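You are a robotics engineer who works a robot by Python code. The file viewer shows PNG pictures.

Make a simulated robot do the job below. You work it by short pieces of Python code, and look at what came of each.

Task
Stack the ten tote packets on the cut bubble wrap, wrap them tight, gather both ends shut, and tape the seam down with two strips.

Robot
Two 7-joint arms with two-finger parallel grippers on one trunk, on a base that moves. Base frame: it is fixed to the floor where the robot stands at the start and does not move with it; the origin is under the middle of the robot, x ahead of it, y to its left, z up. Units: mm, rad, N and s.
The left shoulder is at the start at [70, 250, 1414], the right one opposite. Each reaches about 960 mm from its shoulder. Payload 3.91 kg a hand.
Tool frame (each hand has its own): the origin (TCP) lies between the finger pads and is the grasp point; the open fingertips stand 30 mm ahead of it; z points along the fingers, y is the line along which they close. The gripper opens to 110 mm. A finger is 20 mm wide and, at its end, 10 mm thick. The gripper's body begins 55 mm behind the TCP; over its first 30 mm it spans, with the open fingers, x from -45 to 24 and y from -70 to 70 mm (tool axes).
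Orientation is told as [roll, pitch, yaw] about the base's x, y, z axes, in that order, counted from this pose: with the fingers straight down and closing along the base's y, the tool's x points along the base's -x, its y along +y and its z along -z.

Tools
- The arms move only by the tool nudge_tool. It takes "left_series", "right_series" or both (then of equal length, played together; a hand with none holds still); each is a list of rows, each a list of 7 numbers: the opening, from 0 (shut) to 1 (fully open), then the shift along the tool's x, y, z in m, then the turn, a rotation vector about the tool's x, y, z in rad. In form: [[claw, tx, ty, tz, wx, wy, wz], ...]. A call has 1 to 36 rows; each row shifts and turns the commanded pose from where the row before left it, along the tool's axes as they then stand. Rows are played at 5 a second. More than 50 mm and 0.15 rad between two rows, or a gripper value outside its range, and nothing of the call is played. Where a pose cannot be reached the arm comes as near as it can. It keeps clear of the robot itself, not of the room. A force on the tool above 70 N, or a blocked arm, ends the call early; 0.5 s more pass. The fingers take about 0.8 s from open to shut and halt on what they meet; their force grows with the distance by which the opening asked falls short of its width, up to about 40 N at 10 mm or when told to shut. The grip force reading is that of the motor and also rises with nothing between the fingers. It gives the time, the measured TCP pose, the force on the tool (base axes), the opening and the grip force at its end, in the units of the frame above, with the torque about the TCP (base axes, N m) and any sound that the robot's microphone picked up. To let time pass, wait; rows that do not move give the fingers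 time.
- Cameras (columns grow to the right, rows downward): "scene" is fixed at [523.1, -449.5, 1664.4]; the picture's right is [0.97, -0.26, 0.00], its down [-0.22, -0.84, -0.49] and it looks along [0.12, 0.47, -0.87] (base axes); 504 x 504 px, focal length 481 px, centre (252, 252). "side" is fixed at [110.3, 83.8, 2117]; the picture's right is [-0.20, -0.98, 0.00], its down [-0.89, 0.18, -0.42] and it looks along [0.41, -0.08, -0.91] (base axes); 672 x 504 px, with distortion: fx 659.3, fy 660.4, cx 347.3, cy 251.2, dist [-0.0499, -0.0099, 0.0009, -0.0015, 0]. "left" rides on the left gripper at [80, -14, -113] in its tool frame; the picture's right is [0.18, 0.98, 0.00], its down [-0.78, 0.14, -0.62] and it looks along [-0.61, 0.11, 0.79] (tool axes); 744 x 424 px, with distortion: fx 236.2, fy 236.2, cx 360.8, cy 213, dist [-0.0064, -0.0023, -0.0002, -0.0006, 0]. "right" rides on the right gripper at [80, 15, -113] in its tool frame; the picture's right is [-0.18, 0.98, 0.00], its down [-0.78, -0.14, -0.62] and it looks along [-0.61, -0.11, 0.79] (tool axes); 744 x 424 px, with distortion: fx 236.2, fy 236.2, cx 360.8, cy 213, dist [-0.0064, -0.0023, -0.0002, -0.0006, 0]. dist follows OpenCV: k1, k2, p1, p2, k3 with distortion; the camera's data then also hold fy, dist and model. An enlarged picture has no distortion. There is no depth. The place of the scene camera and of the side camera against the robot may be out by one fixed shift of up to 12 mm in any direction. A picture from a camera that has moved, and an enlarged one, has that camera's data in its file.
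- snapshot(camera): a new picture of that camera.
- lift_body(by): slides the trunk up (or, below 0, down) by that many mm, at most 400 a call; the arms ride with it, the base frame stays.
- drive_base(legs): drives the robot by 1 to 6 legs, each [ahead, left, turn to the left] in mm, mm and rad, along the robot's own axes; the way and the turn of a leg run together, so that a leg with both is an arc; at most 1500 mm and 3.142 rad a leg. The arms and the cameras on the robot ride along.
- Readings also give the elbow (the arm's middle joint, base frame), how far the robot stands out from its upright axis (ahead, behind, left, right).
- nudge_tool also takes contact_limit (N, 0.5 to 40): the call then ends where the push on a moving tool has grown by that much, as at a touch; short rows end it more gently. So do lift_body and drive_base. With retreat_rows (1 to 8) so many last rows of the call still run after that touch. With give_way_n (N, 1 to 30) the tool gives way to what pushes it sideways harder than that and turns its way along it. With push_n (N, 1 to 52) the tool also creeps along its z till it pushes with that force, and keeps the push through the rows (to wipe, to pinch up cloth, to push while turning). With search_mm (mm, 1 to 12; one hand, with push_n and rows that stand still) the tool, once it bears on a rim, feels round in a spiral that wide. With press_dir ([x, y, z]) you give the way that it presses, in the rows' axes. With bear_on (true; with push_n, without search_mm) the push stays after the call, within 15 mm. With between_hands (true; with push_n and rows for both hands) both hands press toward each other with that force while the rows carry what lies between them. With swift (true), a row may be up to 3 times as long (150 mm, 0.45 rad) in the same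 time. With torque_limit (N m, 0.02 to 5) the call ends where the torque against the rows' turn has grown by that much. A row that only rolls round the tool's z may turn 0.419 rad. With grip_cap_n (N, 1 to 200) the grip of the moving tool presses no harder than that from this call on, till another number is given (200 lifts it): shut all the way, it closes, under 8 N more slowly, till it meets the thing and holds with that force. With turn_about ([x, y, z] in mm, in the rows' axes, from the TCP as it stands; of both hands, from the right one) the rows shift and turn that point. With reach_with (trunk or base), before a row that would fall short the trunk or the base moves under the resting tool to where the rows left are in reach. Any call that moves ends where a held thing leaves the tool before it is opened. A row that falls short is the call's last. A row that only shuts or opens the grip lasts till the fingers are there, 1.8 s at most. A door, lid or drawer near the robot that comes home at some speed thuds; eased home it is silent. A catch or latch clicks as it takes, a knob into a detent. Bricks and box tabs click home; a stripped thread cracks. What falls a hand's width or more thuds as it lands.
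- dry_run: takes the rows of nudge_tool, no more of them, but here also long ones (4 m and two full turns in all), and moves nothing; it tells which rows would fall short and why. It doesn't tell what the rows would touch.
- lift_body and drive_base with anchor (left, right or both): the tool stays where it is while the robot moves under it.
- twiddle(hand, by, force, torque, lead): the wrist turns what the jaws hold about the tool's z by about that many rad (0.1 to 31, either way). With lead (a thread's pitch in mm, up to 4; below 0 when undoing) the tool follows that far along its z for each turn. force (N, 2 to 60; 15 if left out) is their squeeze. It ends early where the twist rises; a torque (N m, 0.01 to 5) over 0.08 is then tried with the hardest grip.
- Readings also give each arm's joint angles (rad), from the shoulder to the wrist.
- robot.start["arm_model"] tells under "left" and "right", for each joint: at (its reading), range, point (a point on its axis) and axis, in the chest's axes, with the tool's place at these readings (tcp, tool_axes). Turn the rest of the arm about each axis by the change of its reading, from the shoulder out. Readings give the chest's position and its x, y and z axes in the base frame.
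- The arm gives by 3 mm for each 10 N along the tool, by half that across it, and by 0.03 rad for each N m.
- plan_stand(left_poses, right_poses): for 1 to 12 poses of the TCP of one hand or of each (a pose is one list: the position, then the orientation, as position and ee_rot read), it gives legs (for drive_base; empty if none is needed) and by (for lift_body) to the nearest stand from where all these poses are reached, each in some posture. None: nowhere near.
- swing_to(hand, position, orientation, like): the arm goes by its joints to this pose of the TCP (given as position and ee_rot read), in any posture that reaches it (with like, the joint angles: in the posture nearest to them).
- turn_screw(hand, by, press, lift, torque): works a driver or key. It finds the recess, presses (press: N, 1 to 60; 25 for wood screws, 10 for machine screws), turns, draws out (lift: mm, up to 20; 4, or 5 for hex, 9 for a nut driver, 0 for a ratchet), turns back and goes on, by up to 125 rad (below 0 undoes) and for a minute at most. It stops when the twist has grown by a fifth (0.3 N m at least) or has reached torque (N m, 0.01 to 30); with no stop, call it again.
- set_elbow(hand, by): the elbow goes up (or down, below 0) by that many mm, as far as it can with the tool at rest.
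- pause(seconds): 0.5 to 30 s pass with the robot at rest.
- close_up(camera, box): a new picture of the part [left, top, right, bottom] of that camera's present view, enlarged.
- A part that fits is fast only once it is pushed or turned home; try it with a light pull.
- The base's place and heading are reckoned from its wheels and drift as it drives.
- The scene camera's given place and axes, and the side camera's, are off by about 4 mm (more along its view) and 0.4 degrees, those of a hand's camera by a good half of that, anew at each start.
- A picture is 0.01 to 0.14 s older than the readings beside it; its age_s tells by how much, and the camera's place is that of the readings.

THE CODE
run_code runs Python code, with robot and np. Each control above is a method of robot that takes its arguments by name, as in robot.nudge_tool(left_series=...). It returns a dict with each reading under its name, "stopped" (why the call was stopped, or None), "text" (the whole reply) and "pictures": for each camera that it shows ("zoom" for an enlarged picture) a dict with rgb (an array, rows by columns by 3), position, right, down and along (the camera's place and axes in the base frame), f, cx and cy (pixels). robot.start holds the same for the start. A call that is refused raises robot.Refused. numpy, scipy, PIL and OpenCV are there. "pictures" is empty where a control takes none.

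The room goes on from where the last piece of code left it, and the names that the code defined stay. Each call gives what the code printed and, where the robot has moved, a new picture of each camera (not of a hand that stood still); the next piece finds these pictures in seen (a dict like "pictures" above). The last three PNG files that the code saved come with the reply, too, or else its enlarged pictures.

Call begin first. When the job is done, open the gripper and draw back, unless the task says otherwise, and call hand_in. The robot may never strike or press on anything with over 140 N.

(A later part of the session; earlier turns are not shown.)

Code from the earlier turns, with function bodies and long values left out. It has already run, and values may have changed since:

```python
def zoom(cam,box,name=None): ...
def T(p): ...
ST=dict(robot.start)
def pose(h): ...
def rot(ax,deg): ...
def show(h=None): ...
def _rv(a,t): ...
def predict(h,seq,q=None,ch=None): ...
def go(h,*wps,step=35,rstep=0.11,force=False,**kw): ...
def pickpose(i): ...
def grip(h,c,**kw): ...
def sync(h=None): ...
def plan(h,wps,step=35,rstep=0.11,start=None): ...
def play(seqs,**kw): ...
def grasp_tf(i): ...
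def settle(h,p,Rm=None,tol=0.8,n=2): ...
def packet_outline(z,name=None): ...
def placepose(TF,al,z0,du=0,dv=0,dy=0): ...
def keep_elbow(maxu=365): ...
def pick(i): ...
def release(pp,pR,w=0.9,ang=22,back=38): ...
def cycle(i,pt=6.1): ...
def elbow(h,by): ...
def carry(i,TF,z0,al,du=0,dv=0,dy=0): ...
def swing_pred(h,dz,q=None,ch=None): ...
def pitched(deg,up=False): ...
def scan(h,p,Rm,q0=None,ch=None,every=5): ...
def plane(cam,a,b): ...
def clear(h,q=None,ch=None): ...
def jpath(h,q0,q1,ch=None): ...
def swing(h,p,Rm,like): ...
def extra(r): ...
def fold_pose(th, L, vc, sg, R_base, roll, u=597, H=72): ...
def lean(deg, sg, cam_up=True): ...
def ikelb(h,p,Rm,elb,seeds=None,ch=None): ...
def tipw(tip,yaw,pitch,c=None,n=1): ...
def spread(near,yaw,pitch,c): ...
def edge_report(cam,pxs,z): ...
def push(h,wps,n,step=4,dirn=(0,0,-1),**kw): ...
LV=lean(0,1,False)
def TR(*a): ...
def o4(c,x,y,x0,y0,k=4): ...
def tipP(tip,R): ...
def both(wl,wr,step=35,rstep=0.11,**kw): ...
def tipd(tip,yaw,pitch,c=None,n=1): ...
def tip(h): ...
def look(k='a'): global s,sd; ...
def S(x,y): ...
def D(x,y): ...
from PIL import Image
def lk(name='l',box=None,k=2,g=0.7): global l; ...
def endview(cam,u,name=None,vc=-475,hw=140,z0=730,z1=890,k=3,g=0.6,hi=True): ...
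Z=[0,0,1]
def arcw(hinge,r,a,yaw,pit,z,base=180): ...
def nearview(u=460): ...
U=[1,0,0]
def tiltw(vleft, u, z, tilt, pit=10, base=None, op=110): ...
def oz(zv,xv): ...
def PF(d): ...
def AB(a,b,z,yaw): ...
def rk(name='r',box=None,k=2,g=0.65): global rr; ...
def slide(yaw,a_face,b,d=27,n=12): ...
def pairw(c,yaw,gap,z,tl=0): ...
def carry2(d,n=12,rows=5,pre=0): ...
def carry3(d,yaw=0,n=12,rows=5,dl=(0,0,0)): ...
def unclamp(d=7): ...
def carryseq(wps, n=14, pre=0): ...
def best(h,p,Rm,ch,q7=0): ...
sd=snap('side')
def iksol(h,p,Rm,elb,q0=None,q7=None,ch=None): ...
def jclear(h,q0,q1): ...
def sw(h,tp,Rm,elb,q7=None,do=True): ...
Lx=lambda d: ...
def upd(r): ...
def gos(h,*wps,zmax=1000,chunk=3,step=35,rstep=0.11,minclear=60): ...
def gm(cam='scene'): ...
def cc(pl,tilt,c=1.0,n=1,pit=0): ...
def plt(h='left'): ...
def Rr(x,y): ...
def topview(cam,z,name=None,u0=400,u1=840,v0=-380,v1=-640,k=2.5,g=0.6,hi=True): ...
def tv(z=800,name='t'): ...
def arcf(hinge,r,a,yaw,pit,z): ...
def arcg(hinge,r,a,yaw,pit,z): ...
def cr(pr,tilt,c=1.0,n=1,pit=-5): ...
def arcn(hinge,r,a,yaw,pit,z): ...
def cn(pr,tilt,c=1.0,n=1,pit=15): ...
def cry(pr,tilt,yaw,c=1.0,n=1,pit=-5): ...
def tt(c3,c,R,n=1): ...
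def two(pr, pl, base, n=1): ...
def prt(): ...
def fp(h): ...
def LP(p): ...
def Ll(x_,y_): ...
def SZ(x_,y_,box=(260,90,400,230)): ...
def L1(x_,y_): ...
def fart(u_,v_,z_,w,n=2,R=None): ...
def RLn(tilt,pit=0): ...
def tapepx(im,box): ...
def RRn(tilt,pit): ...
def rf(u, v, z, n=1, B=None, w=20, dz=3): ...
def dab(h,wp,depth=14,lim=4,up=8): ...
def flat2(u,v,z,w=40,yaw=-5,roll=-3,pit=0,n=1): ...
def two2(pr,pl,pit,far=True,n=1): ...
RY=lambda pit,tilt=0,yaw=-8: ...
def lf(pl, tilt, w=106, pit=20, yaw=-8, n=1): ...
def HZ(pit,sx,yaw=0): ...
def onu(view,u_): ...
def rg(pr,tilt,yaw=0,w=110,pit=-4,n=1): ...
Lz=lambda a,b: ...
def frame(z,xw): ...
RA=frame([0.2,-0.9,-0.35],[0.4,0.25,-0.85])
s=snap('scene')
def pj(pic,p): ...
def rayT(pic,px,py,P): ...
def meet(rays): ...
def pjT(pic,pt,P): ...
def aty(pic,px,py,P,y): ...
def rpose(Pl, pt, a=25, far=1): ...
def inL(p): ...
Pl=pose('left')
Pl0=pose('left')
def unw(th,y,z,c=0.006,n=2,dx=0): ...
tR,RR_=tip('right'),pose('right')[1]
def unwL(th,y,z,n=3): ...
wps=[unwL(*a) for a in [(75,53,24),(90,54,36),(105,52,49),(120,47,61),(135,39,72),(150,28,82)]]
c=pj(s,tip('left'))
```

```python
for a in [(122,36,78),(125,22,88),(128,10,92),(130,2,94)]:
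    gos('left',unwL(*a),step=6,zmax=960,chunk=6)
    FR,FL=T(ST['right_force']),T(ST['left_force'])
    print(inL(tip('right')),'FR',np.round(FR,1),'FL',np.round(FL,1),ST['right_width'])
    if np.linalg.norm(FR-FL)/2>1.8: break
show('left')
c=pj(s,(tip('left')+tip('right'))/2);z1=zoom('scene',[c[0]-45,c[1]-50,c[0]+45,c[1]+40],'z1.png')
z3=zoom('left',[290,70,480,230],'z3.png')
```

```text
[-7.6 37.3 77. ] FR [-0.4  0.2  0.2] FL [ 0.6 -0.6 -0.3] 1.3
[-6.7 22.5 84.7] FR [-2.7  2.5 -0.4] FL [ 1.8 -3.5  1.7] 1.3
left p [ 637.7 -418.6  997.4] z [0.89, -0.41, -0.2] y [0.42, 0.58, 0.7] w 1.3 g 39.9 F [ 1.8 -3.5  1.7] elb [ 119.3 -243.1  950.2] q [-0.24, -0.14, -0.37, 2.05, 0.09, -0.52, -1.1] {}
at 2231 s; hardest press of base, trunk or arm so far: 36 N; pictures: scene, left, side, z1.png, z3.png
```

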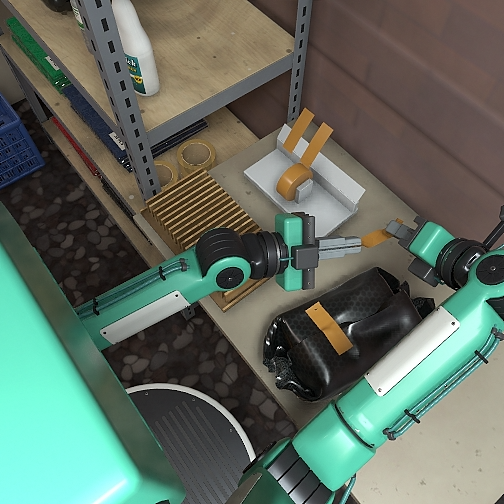

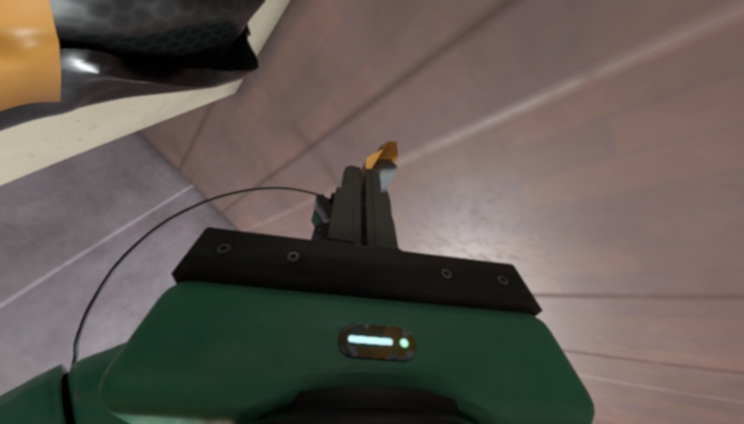

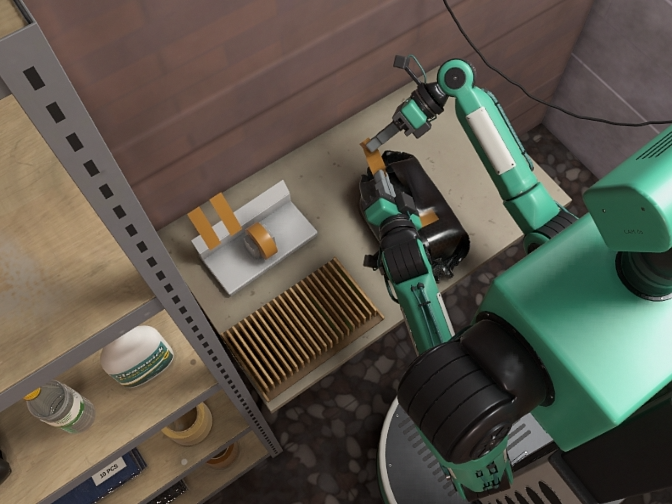

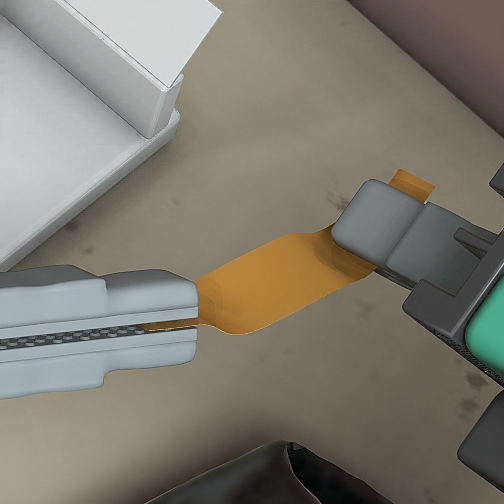

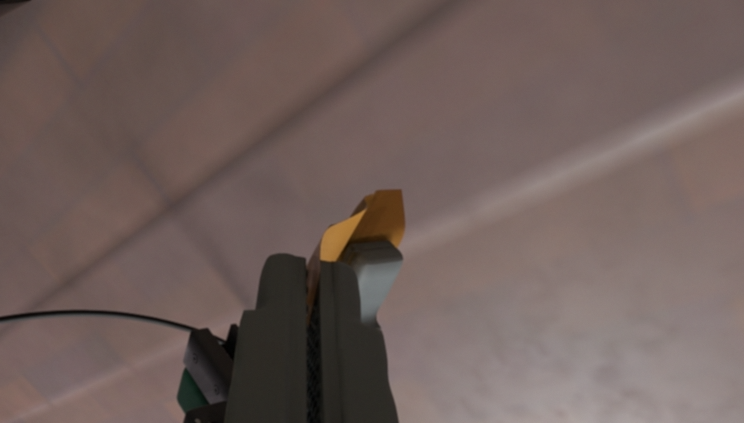

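```python
gos('left',unwL(124,28,80),step=6,zmax=960)
print(inL(tip('right')),np.round(T(ST['right_force']),1),np.round(T(ST['left_force']),1))
p,Rm=pose('right')
go('right',(p+Rm[:,1]*2,Rm,6/110,3),(p+Rm[:,1]*4,Rm,18/110,4))
print(inL(tip('right')),np.round(T(ST['right_force']),1),np.round(T(ST['left_force']),1))
c=pj(s,(tip('left')+tip('right'))/2);z1=zoom('scene',[c[0]-45,c[1]-50,c[0]+45,c[1]+40],'z1.png')
z2=zoom('right',[290,110,440,240],'z2.png')
z3=zoom('left',[290,70,480,230],'z3.png')
```

```text
[-8.6 28.4 80.1] [-0.1  0.3  0.9] [ 0.5 -1.1  0.6]
[-7.  24.7 82.6] [ 0.4  0.2 -0.5] [-0.  -0.1 -0.3]
at 2234 s; hardest press of base, trunk or arm so far: 36 N; pictures: scene, right, left, side, z1.png, z2.png, z3.png
```

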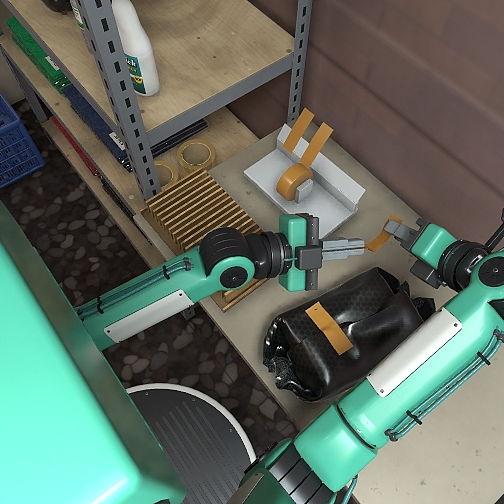

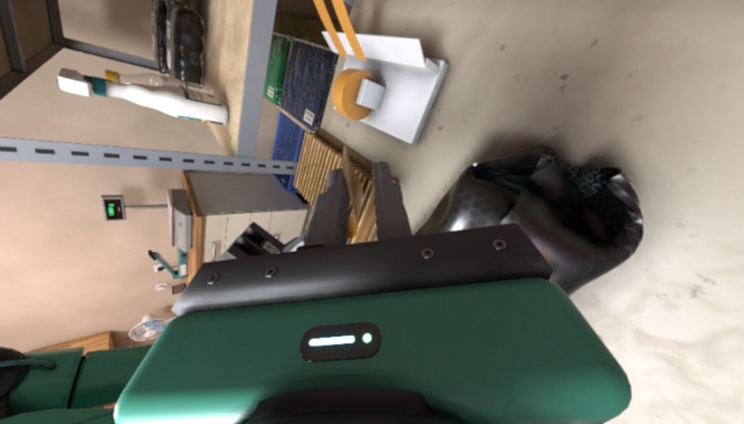

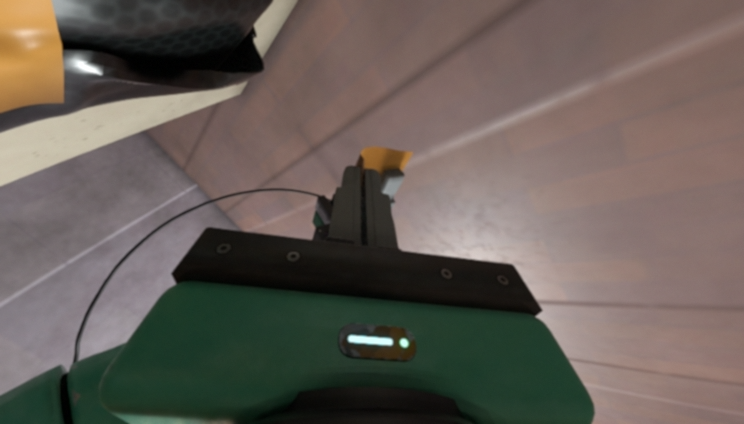

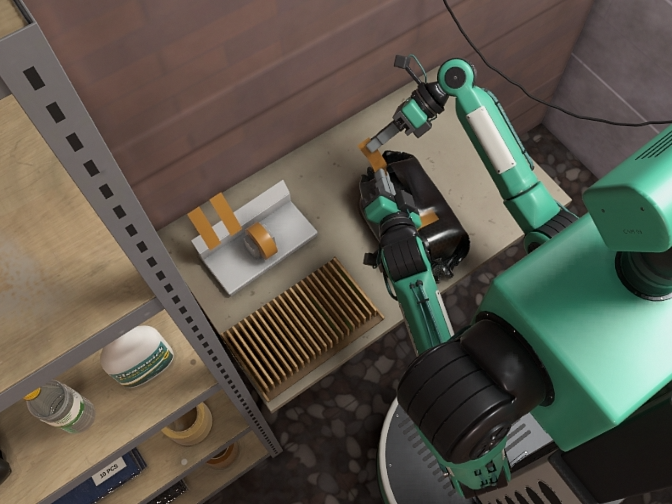

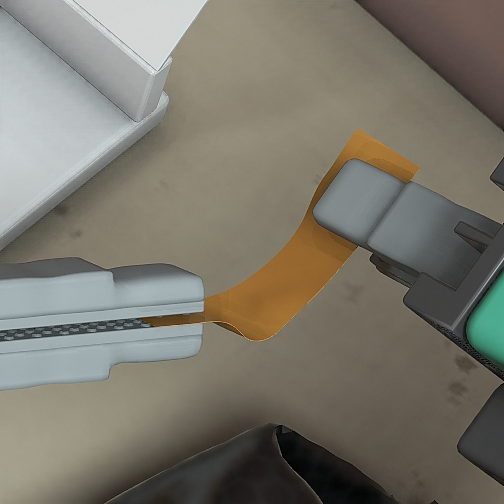

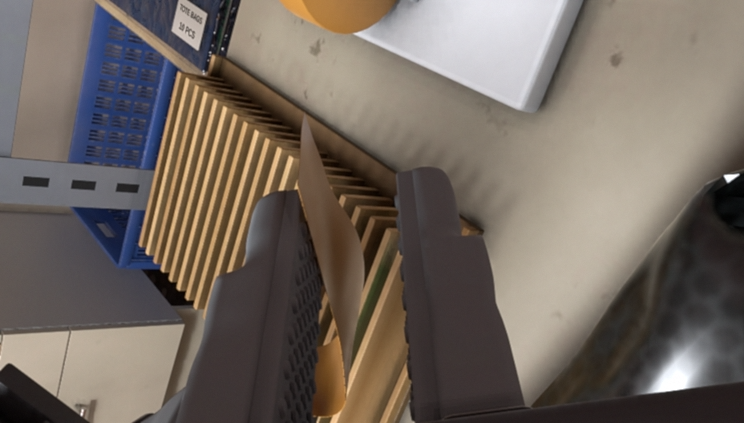

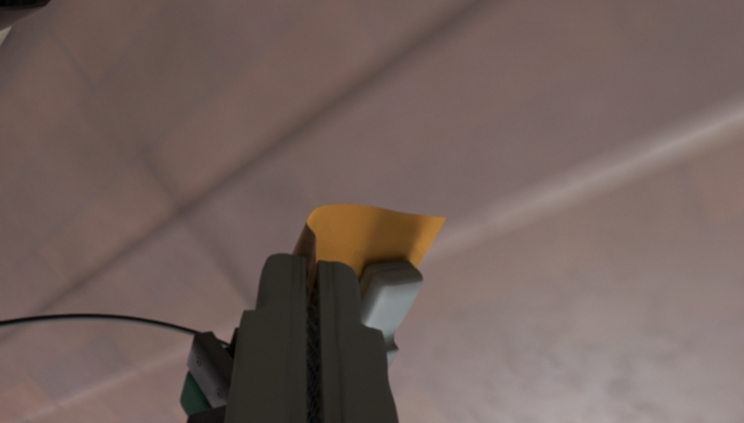

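```python
p,Rm=pose('right')
go('right',(p-Rm[:,2]*12-Rm[:,1]*4,Rm,26/110,4),(p-Rm[:,2]*45-Rm[:,1]*4,Rm,26/110,6))
print(inL(tip('right')),np.round(T(ST['right_force']),1),np.round(T(ST['left_force']),1))
c=pj(s,tip('left'));z1=zoom('scene',[c[0]-27,c[1]-55,c[0]+63,c[1]+35],'z1.png')
z2=zoom('right',[270,90,440,250],'z2.png')
z3=zoom('left',[290,70,480,230],'z3.png')
```

```text
[-51.9  19.8  81.3] [-0.1 -0.5  0.5] [-0.3 -0.5  0.1]
at 2239 s; hardest press of base, trunk or arm so far: 36 N; pictures: scene, right, side, z1.png, z2.png, z3.png
```

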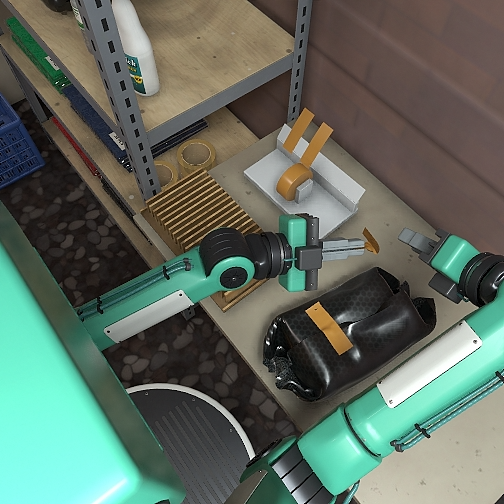

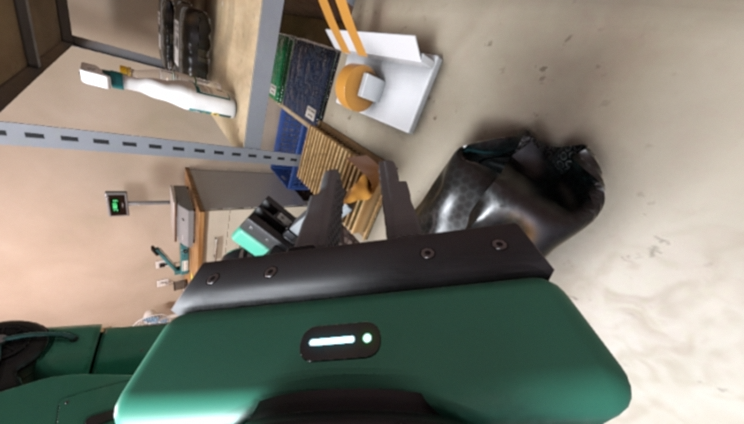

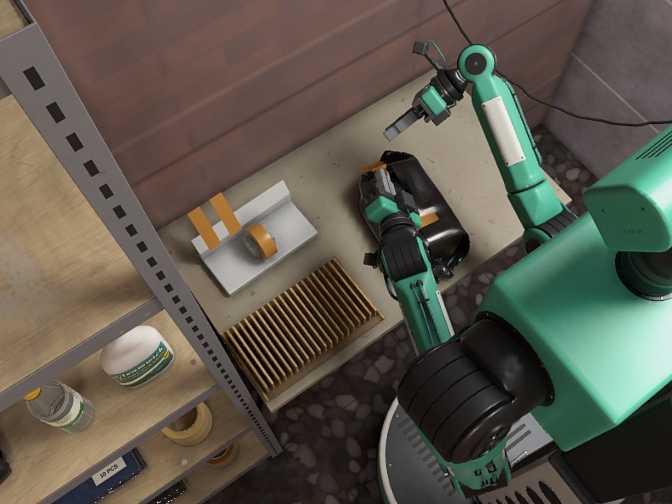

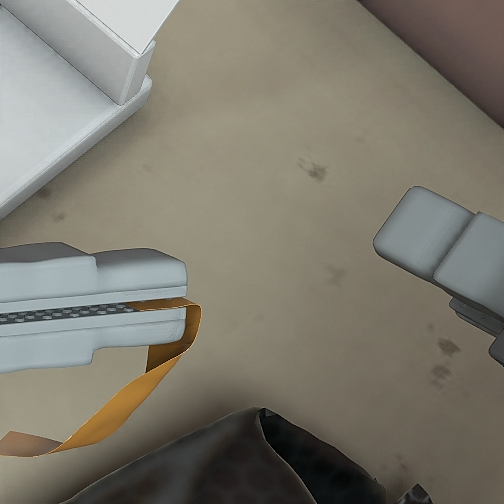

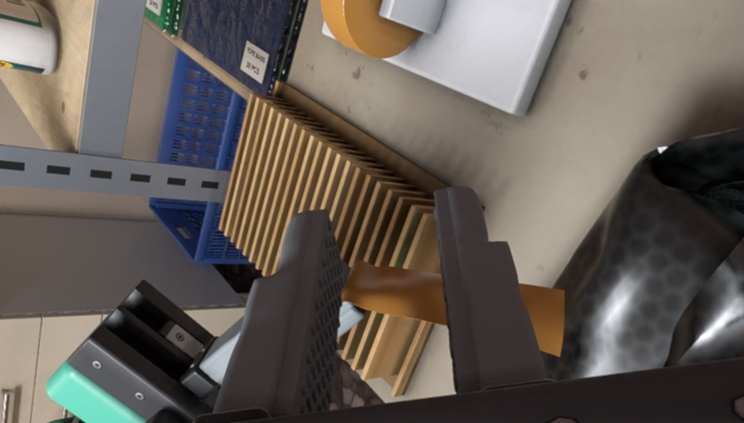

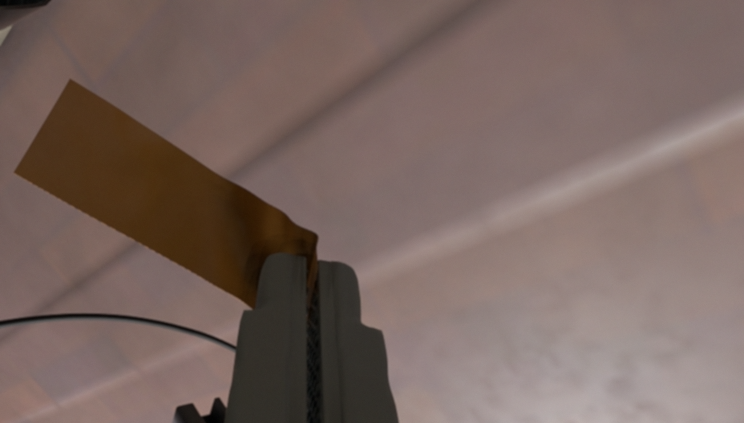

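```python
p,Rm=pose('right')
gos('right',(p-Rm[:,2]*70,Rm,66/110,4),zmax=1010)
upd(robot.pause(seconds=2))
show('right');show('left')
c=pj(s,tip('left'));z1=zoom('scene',[c[0]-45,c[1]-30,c[0]+45,c[1]+60],'z1.png')
z3=zoom('left',[230,40,480,230],'z3.png')
for q7 in (-2.6,2.9):
    try: sw('right',[735,-650,950],PF(-10),[430,-790,1030],q7=q7,do=False)
    except Exception as e: print(e)
try: sw('left',[640,-380,975],RLn(35,8),[280,-170,945],q7=0.4,do=False)
except Exception as e: print(e)
```

```text
Traceback (most recent call last):
  File "code434", line 2, in <module>
    gos('right',(p-Rm[:,2]*70,Rm,66/110,4),zmax=1010)
    ~~~^^^^^^^^^^^^^^^^^^^^^^^^^^^^^^^^^^^^^^^^^^^^^^
  File "code235", line 16, in gos
    tuck();check(h,sq[i:i+chunk]);r=play({h:sq[i:i+chunk]})
           ~~~~~^^^^^^^^^^^^^^^^^
  File "code31", line 44, in check
    if bad or em>4: raise Unsafe(f'{h} {bad} err {em:.1f} q {np.round(q,2).tolist()}')
                    ^^^^^^^^^^^^^^^^^^^^^^^^^^^^^^^^^^^^^^^^^^^^^^^^^^^^^^^^^^^^^^^^^^
Unsafe: right {} err 7.9 q [0.41, -0.15, 0.19, 1.82, 0.83, -1.96, 2.97]
at 2239 s; hardest press of base, trunk or arm so far: 36 N; pictures: none, as the robot has not moved
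```

```python
p,Rm=pose('right')
gos('right',(p-Rm[:,2]*60,Rm@rot(Z,-30),66/110,4),zmax=1010)
upd(robot.pause(seconds=2))
show('right');show('left')
c=pj(s,tip('left'));z1=zoom('scene',[c[0]-45,c[1]-30,c[0]+45,c[1]+60],'z1.png')
z3=zoom('left',[230,40,480,230],'z3.png')
for q7 in (-2.6,2.9):
    try: sw('right',[735,-650,950],PF(-10),[430,-790,1030],q7=q7,do=False)
    except Exception as e: print(e)
try: sw('left',[640,-380,975],RLn(35,8),[280,-170,945],q7=0.4,do=False)
except Exception as e: print(e)
```

```text
right p [ 698.9 -555.3 1076.5] z [0.15, 0.81, -0.57] y [0.86, -0.39, -0.32] w 65.4 g 0.0 F [ 1.1 -0.6 -0.3] elb [ 364.3 -703.   974.1] q [0.39, 0.06, 0.02, 1.84, 1.04, -1.81, 2.62] {}
left p [ 639.9 -423.3  993.6] z [0.88, -0.42, -0.21] y [0.44, 0.58, 0.69] w 1.3 g 40.0 F [ 0.1 -0.3  0.3] elb [ 126.9 -240.8  945.5] q [-0.22, -0.14, -0.37, 2.03, 0.1, -0.53, -1.09] {}
  sw [0.79, 0.44, -0.73, 1.44, 0.91, -1.97, -2.52] err 0.0 elb [ 464.1 -838.6 1087.5] {'cable': 73, 'wall': 74} tip range [ 700.5 -650.   950. ] [ 735.  -523.2 1062. ]
  sw [0.67, -0.36, 0.43, 1.38, -0.63, -1.97, 2.78] err 39.7 elb [ 440.4 -545.1 1049.6] {'cable': 81, 'wall': 60} tip range [ 700.5 -659.2  925.2] [ 788.1 -530.6 1062. ]
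swing
  sw [0.24, 0.02, -0.22, 1.97, 0.64, -1.82, 0.55] err 0.0 elb [ 308.8 -176.6  951.4] {} tip range [ 640.  -436.7  953.4] [ 676.1 -380.   989.4]
at 2243 s; hardest press of base, trunk or arm so far: 36 N; pictures: scene, right, side, z1.png, z3.png
```

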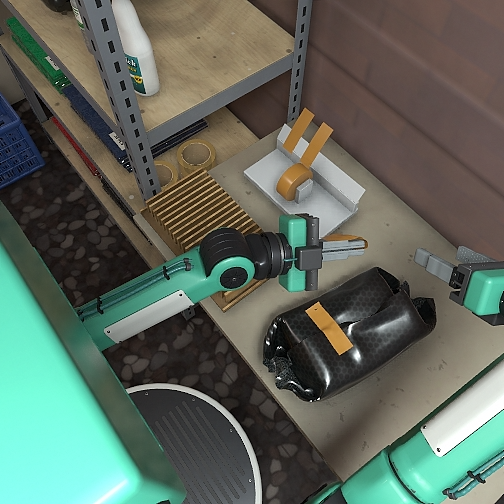

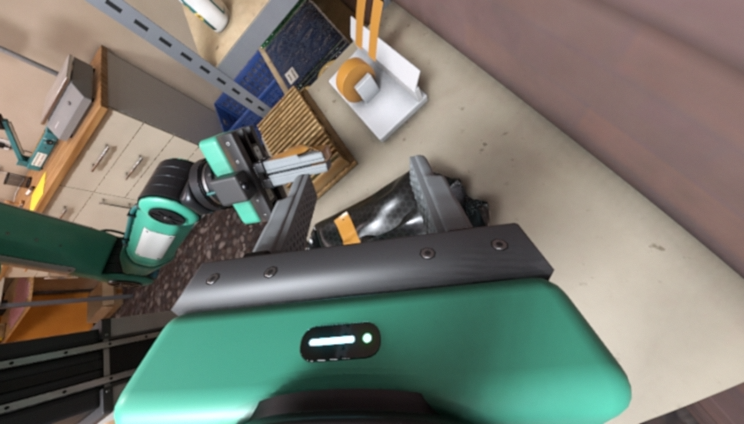

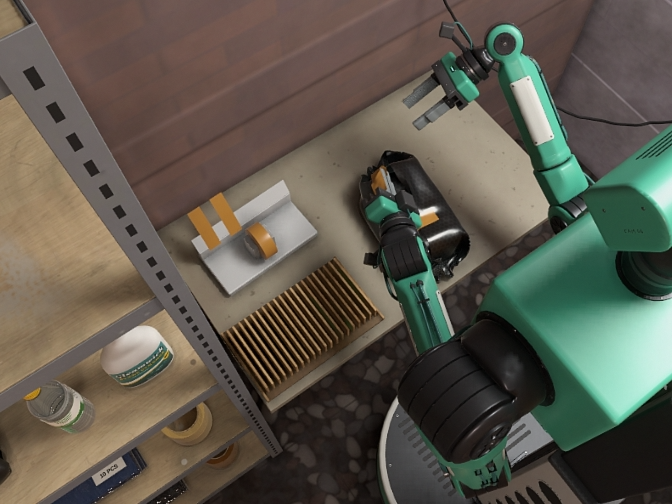

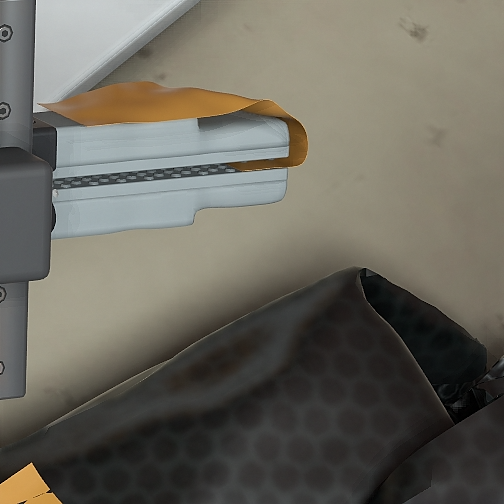

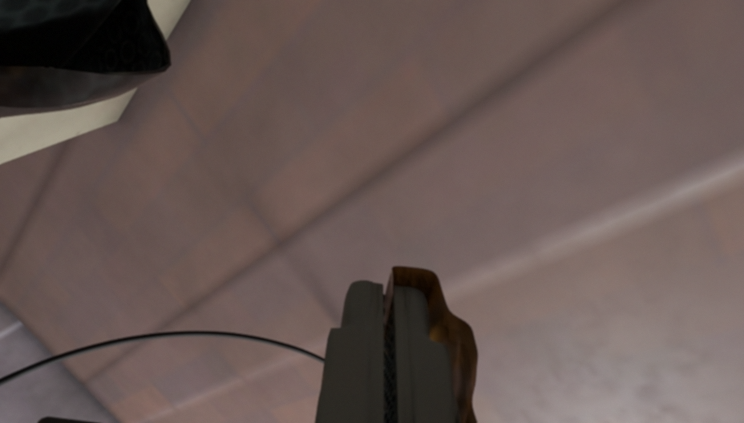

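```python
zA=z1;PA=pose('left')
sw('left',[690,-430,975],RA@rot(Z,70),[290,-150,950],q7=-2.7)
show('left')
c=pj(s,pose('left')[0])
zB=zoom('scene',[c[0]-42,c[1]-42,c[0]+42,c[1]+42],'z1.png');PB=pose('left')
c=pj(sd,pose('left')[0])
zC=zoom('side',[c[0]-56,c[1]-42,c[0]+56,c[1]+42],'z2.png')
z3=zoom('left',[300,130,440,260],'z3.png')
```

```text
sw [0.21, 0.08, -0.2, 1.71, 1.19, -1.3, -2.78] err 0.0 elb [ 298.3 -151.5  949.4] {} tip range [ 664.4 -449.   939.1] [ 690.9 -430.   989.4]
left p [ 684.  -403.5  986.1] z [0.2, -0.91, -0.36] y [-0.05, -0.37, 0.93] w 1.3 g 40.1 F [-0.5  0.   0.1] elb [ 360.5    6.5 1015.1] q [0.44, 0.51, -0.74, 1.73, 1.55, -0.8, -2.65] {'shelf': 36}
at 2246 s; hardest press of base, trunk or arm so far: 36 N; pictures: scene, left, side, z1.png, z2.png, z3.png
```

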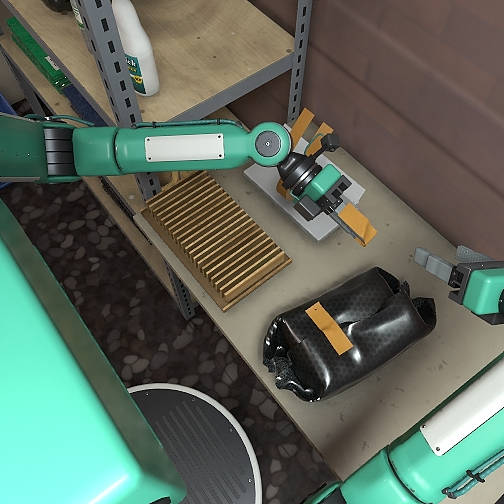

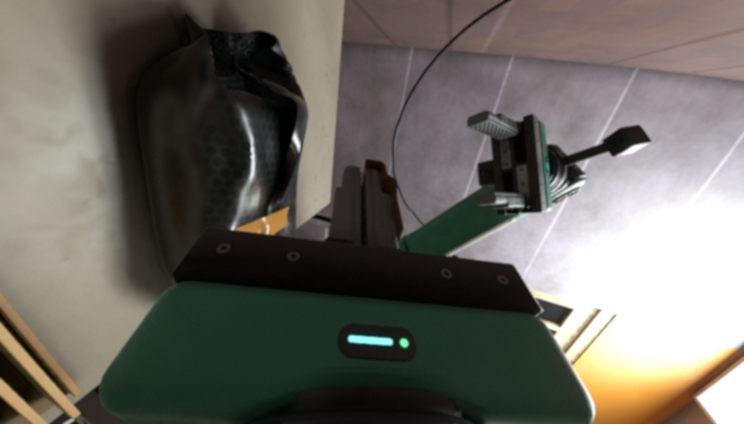

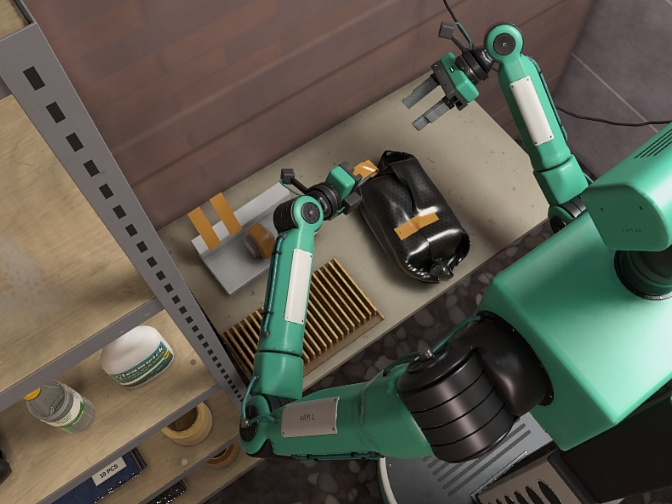

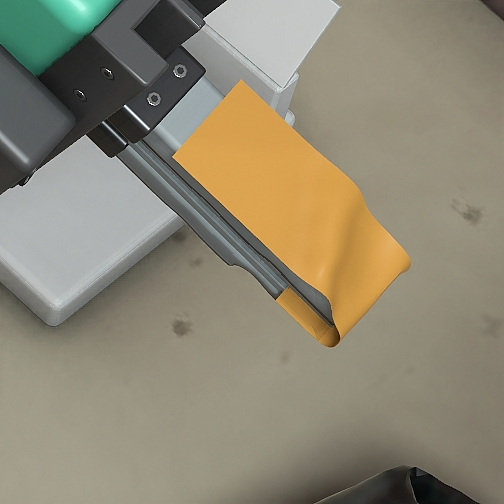

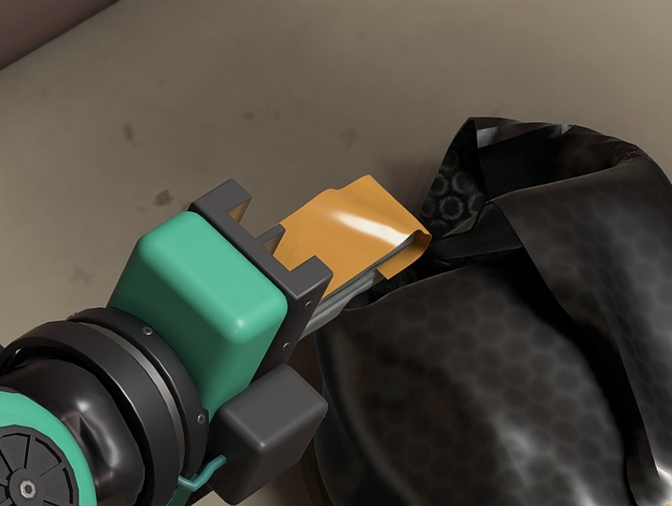

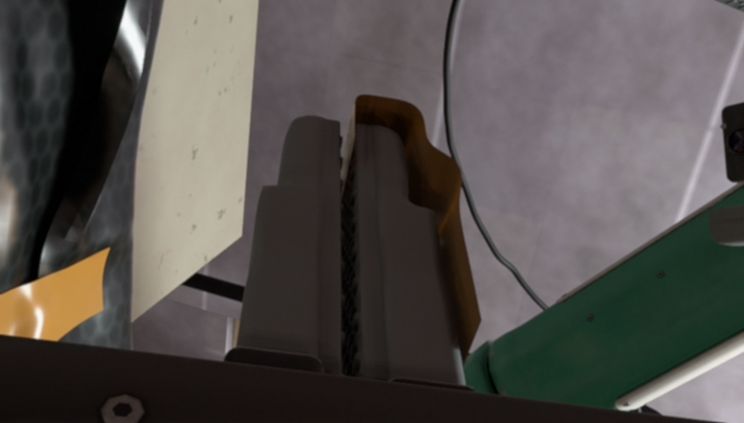

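```python
e=T(ST['left_elbow']);elbow('left',950-e[2]);show('left')
p,Rm=pose('left')
go('left',(p-Rm[:,1]*3,Rm,7/110,3),(p-Rm[:,1]*15,Rm,31/110,5))
ims=[]
c=pj(s,pose('left')[0])
for i in range(2):
    ims.append(zoom('scene',[c[0]-32,c[1]-37,c[0]+58,c[1]+53])['rgb'])
Image.fromarray(np.hstack(ims)).save('z1.png')
z3=zoom('left',[300,100,460,260],'z3.png');show('left')
```

```text
left p [ 683.5 -404.6  985.7] z [0.2, -0.91, -0.35] y [-0.06, -0.37, 0.93] w 1.3 g 39.5 F [ 0.1 -0.3  0.2] elb [ 307.4 -101.5  957.4] q [0.24, 0.21, -0.34, 1.73, 1.28, -1.17, -2.73] {'shelf': 118}
left p [ 684.8 -398.4  971.9] z [0.2, -0.91, -0.35] y [-0.06, -0.37, 0.93] w 31.0 g 0.1 F [-0.1 -0.2 -0.1] elb [304.1 -98.2 956.9] q [0.23, 0.21, -0.34, 1.7, 1.3, -1.15, -2.78] {'shelf': 115}
at 2249 s; hardest press of base, trunk or arm so far: 36 N; pictures: scene, left, side, z1.png, z3.png
```

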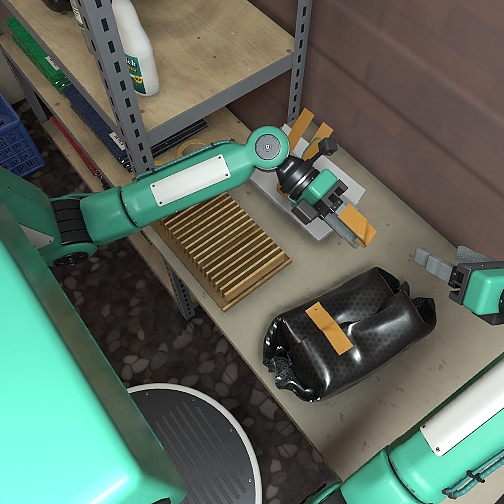

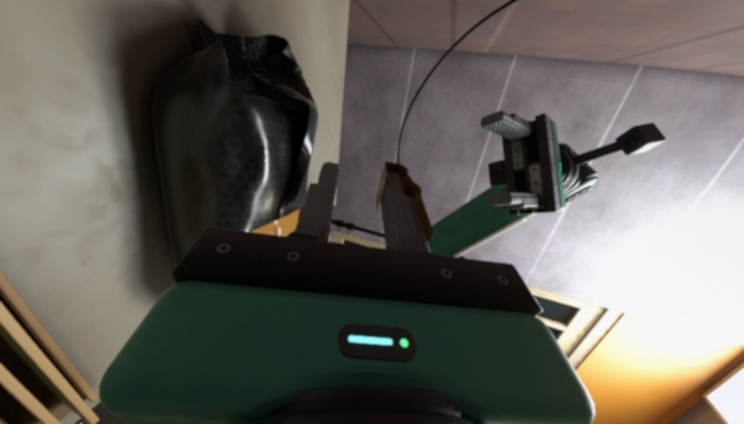

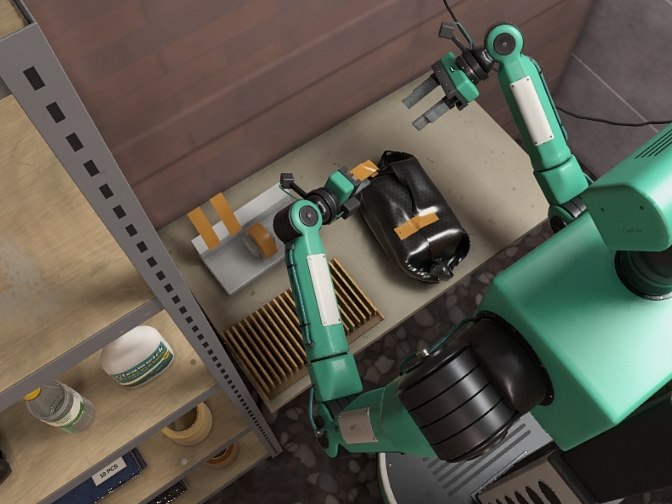

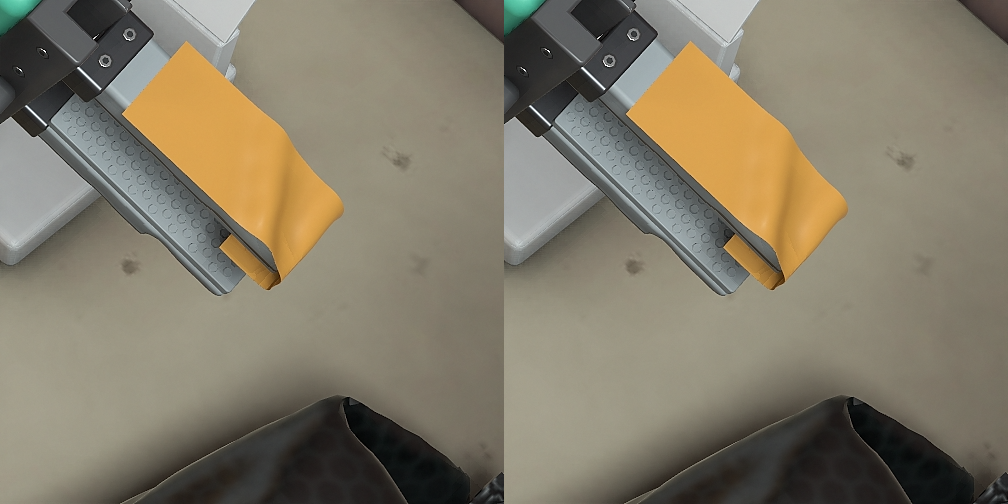

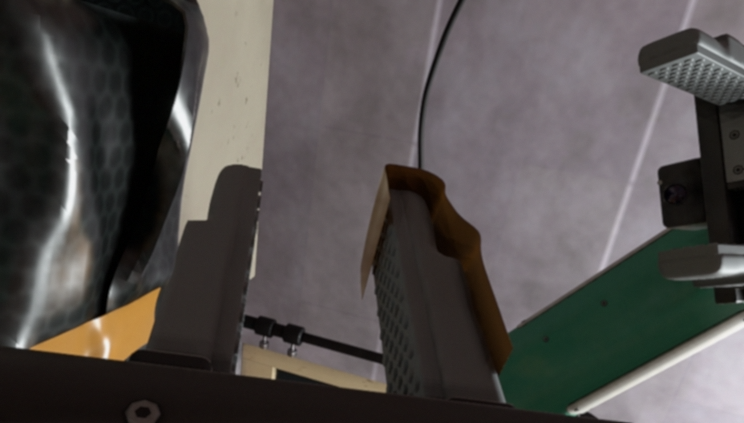

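```python
p,Rm=pose('left')
go('left',(p+Rm[:,1]*12,Rm,7/110,4),(p+Rm[:,1]*15,Rm,0,3));grip('left',0.0)
RL3=rot(U,-50)@LV@rot(Z,180);print(np.round(RL3,2).T)
pL=np.array([660,-460,965.])
# roll round in the open, by rows, so that the elbow stays tucked
RL2=rot(U,-50)@LV
gos('left',tt([665,-450,985],0,RL2@rot(Z,45),1),tt([660,-455,985],0,RL2,1),tt([660,-455,985],0,RL2@rot(Z,-90),1),tt(pL,0,RL3,1),zmax=950,rstep=0.14,chunk=4)
show('left')
def rpose2(Pl,pt,a=3):
    Rl=Pl[1];z=Rl@np.array([-np.cos(np.radians(a)),0,-np.sin(np.radians(a))]);y=-Rl[:,1]
    return Pl[0]+Rl@np.array(pt,float),np.column_stack([np.cross(y,z),y,z])
tp,Rm=rpose2(pose('left'),[70,18,-15],3);print(np.round(tp),np.round(Rm,2).T)
q,em,cm,_=predict('right',plan('right',[tt(tp,0.15,Rm)],35,0.11));print(np.round(q,2),em,cm)
c=pj(s,pose('left')[0]);z1=zoom('scene',[c[0]-42,c[1]-42,c[0]+42,c[1]+42],'z1.png')
z3=zoom('left',[300,130,440,260],'z3.png')
```

```text
[[ 0.  -0.6  0.8]
 [-1.  -0.   0. ]
 [ 0.  -0.8 -0.6]]
left p [ 660.  -437.5  984.8] z [-0.0, -0.77, -0.64] y [-1.0, 0.0, -0.0] w 1.5 g 40.0 F [0.3 0.2 0.3] elb [ 322.5 -225.6  959.2] q [0.28, -0.12, -0.18, 1.74, 0.8, -1.74, 2.04] {}
[ 642. -471. 1048.] [[ 0.   0.7  0.7]
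 [ 1.  -0.   0. ]
 [ 0.   0.7 -0.7]]
[ 0.4  0.1 -0.2  1.9  1.  -1.9  2.3] 0.0005186234979442572 {}
at 2264 s; hardest press of base, trunk or arm so far: 36 N; pictures: scene, left, side, z1.png, z3.png
```

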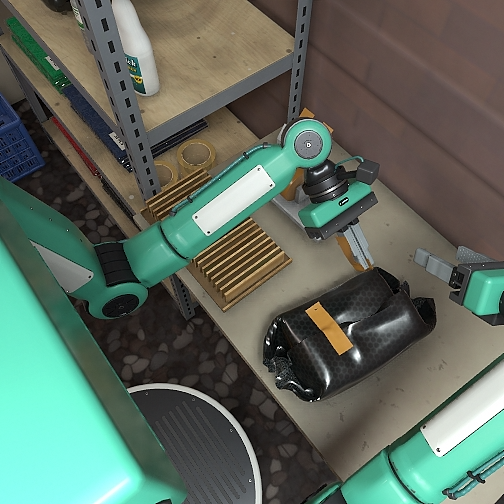

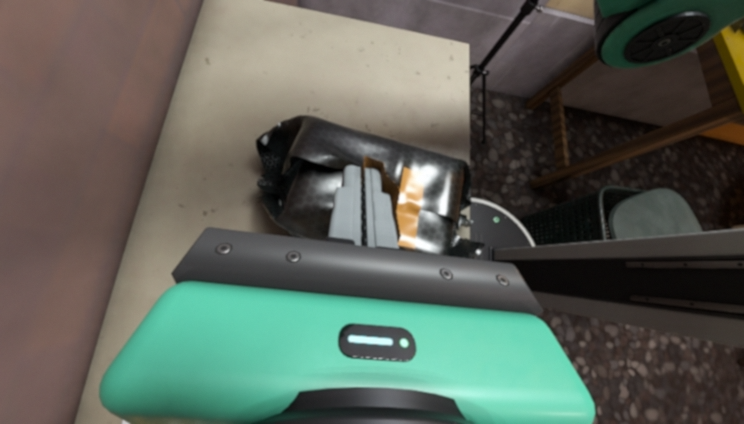

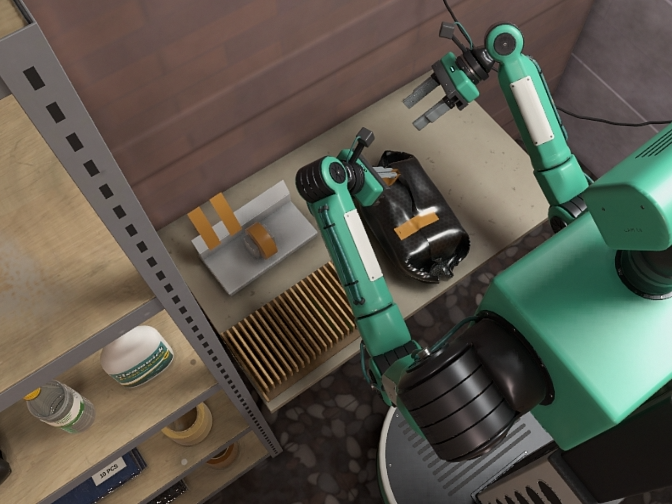

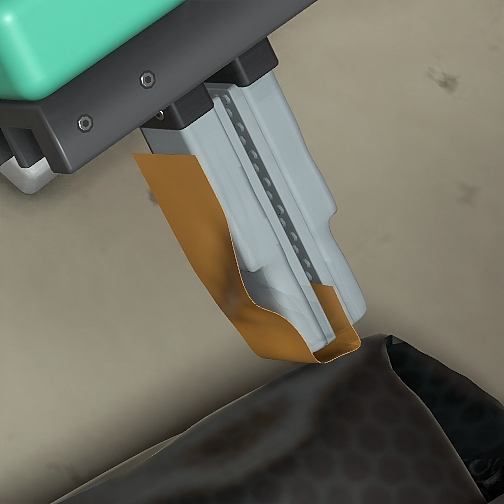

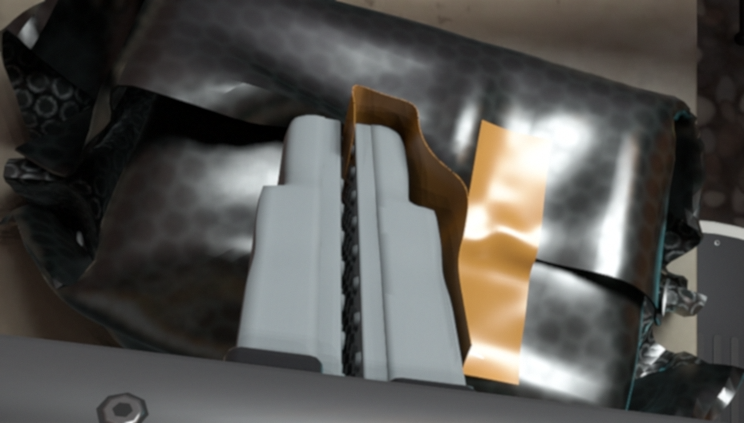

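```python
Pl=pose('left')
tp,Rm=rpose2(Pl,[85,19,0],3)
gos('right',tt(tp,0.2,Rm,3),zmax=1000)
tp,Rm=rpose2(Pl,[26,19,-23],3)
gos('right',tt(tp,16/110,Rm,6),step=12,zmax=1000)
print([inL(p) for p in fp('right')]);show('right');show('left')
Pl=pose('left')
c=pj(s,Pl[0]);z1=zoom('scene',[c[0]-42,c[1]-48,c[0]+42,c[1]+36],'z1.png')
z2=zoom('right',[300,120,430,230],'z2.png')
z3=zoom('left',[310,130,470,280],'z3.png')
```

```text
[array([ 26.8,  12.8, -22.6]), array([ 26.7,  28.7, -22.8])]
right p [ 639.2 -457.8 1042.1] z [0.01, 0.68, -0.73] y [1.0, -0.01, -0.0] w 15.9 g 0.2 F [-0.1  0.   0.3] elb [ 371.  -752.9  987. ] q [0.42, 0.21, -0.44, 1.92, 1.04, -1.68, 2.4] {}
left p [ 660.2 -437.6  985.1] z [0.0, -0.77, -0.64] y [-1.0, -0.0, -0.0] w 1.5 g 40.0 F [ 0.1  1.  -0.1] elb [ 324.7 -227.6  958.7] q [0.28, -0.12, -0.18, 1.74, 0.8, -1.73, 2.04] {}
at 2268 s; hardest press of base, trunk or arm so far: 36 N; pictures: scene, right, side, z1.png, z2.png, z3.png
```

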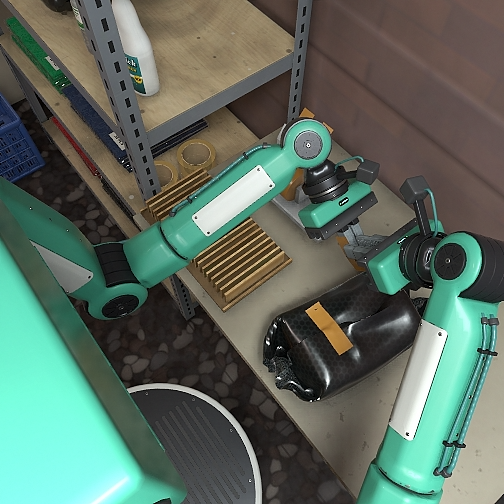

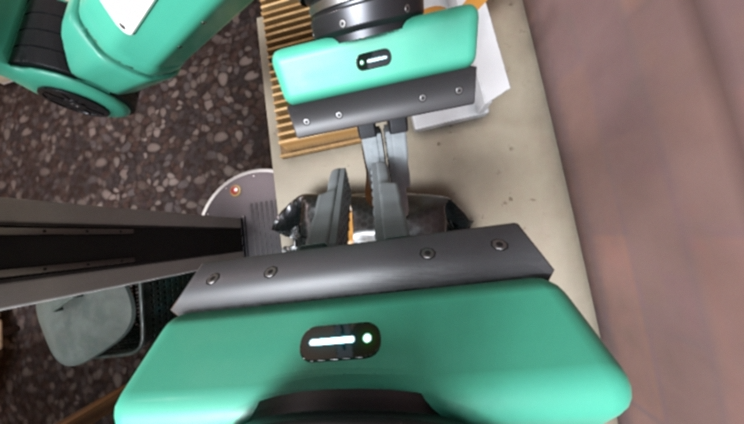

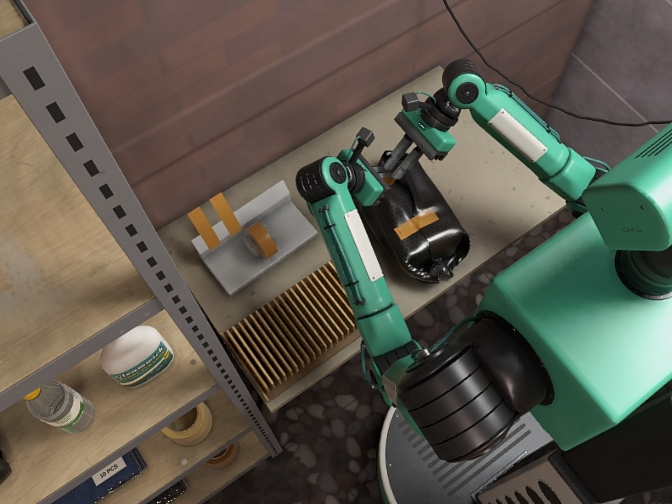

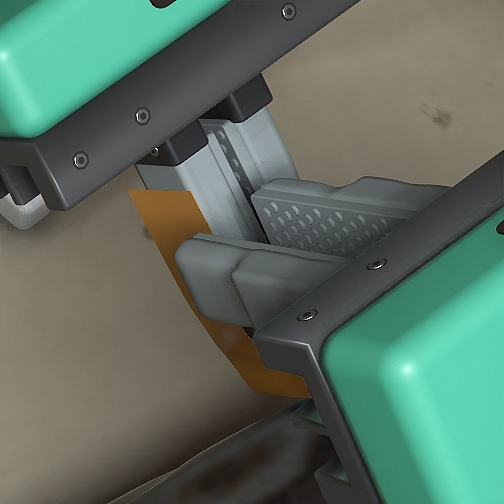

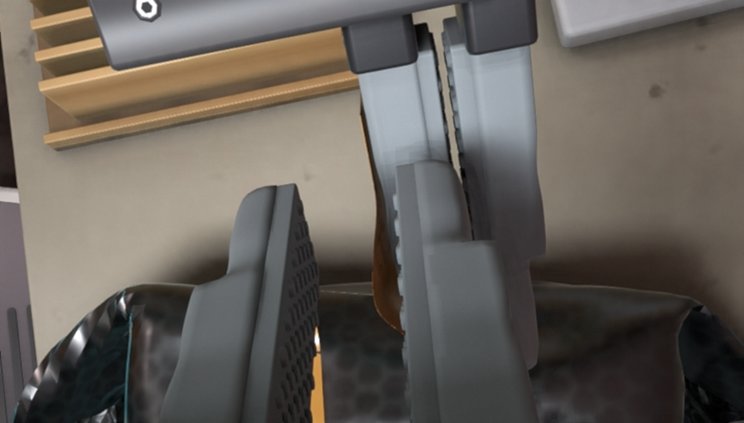

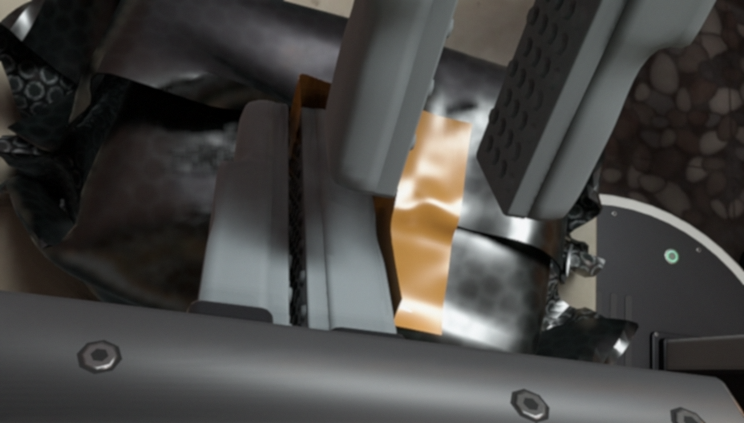

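```python
Pl=pose('left')
tp,Rm=rpose2(Pl,[24,16.5,-25],3)
go('right',tt(tp,16/110,Rm,3),step=6)
tp,Rm=rpose2(Pl,[9,16.5,-25],3)
r=go('right',tt(tp,16/110,Rm,8),step=2,contact_limit=2.5)
print(r['stopped'],[inL(p) for p in fp('right')]);show('right');show('left')
c=pj(s,Pl[0]);z1=zoom('scene',[c[0]-42,c[1]-48,c[0]+42,c[1]+36],'z1.png')
z2=zoom('right',[300,120,430,230],'z2.png')
z3=zoom('left',[310,130,470,280],'z3.png')
```

```text
MSG ["stopped in row 8 (right hand): the force on the tool changed by as much as was asked (hand on the other arm); the commanded pose now lies on the row's line, as far along as the tool got"]
stopped in row 8 (right hand): the force on the tool changed by as much as was asked (hand on the other arm); the commanded pose now lies on the row's line, as far along as the tool got [array([  9.7,   8.8, -24.6]), array([  9.6,  24.7, -24.7])]
right p [ 643.1 -445.3 1030.1] z [0.0, 0.68, -0.73] y [1.0, -0.0, 0.0] w 15.9 g 0.0 F [-0.1 -0.3  1.7] elb [ 370.3 -743.6  981.3] q [0.42, 0.2, -0.46, 1.88, 1.02, -1.66, 2.38] {}
left p [ 660.1 -437.7  985. ] z [0.01, -0.77, -0.64] y [-1.0, -0.0, -0.0] w 1.5 g 40.0 F [ 0.2  0.5 -1.5] elb [ 324.7 -227.6  958.7] q [0.28, -0.12, -0.18, 1.74, 0.8, -1.73, 2.04] {}
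at 2271 s; hardest press of base, trunk or arm so far: 36 N; pictures: scene, right, side, z1.png, z2.png, z3.png
```

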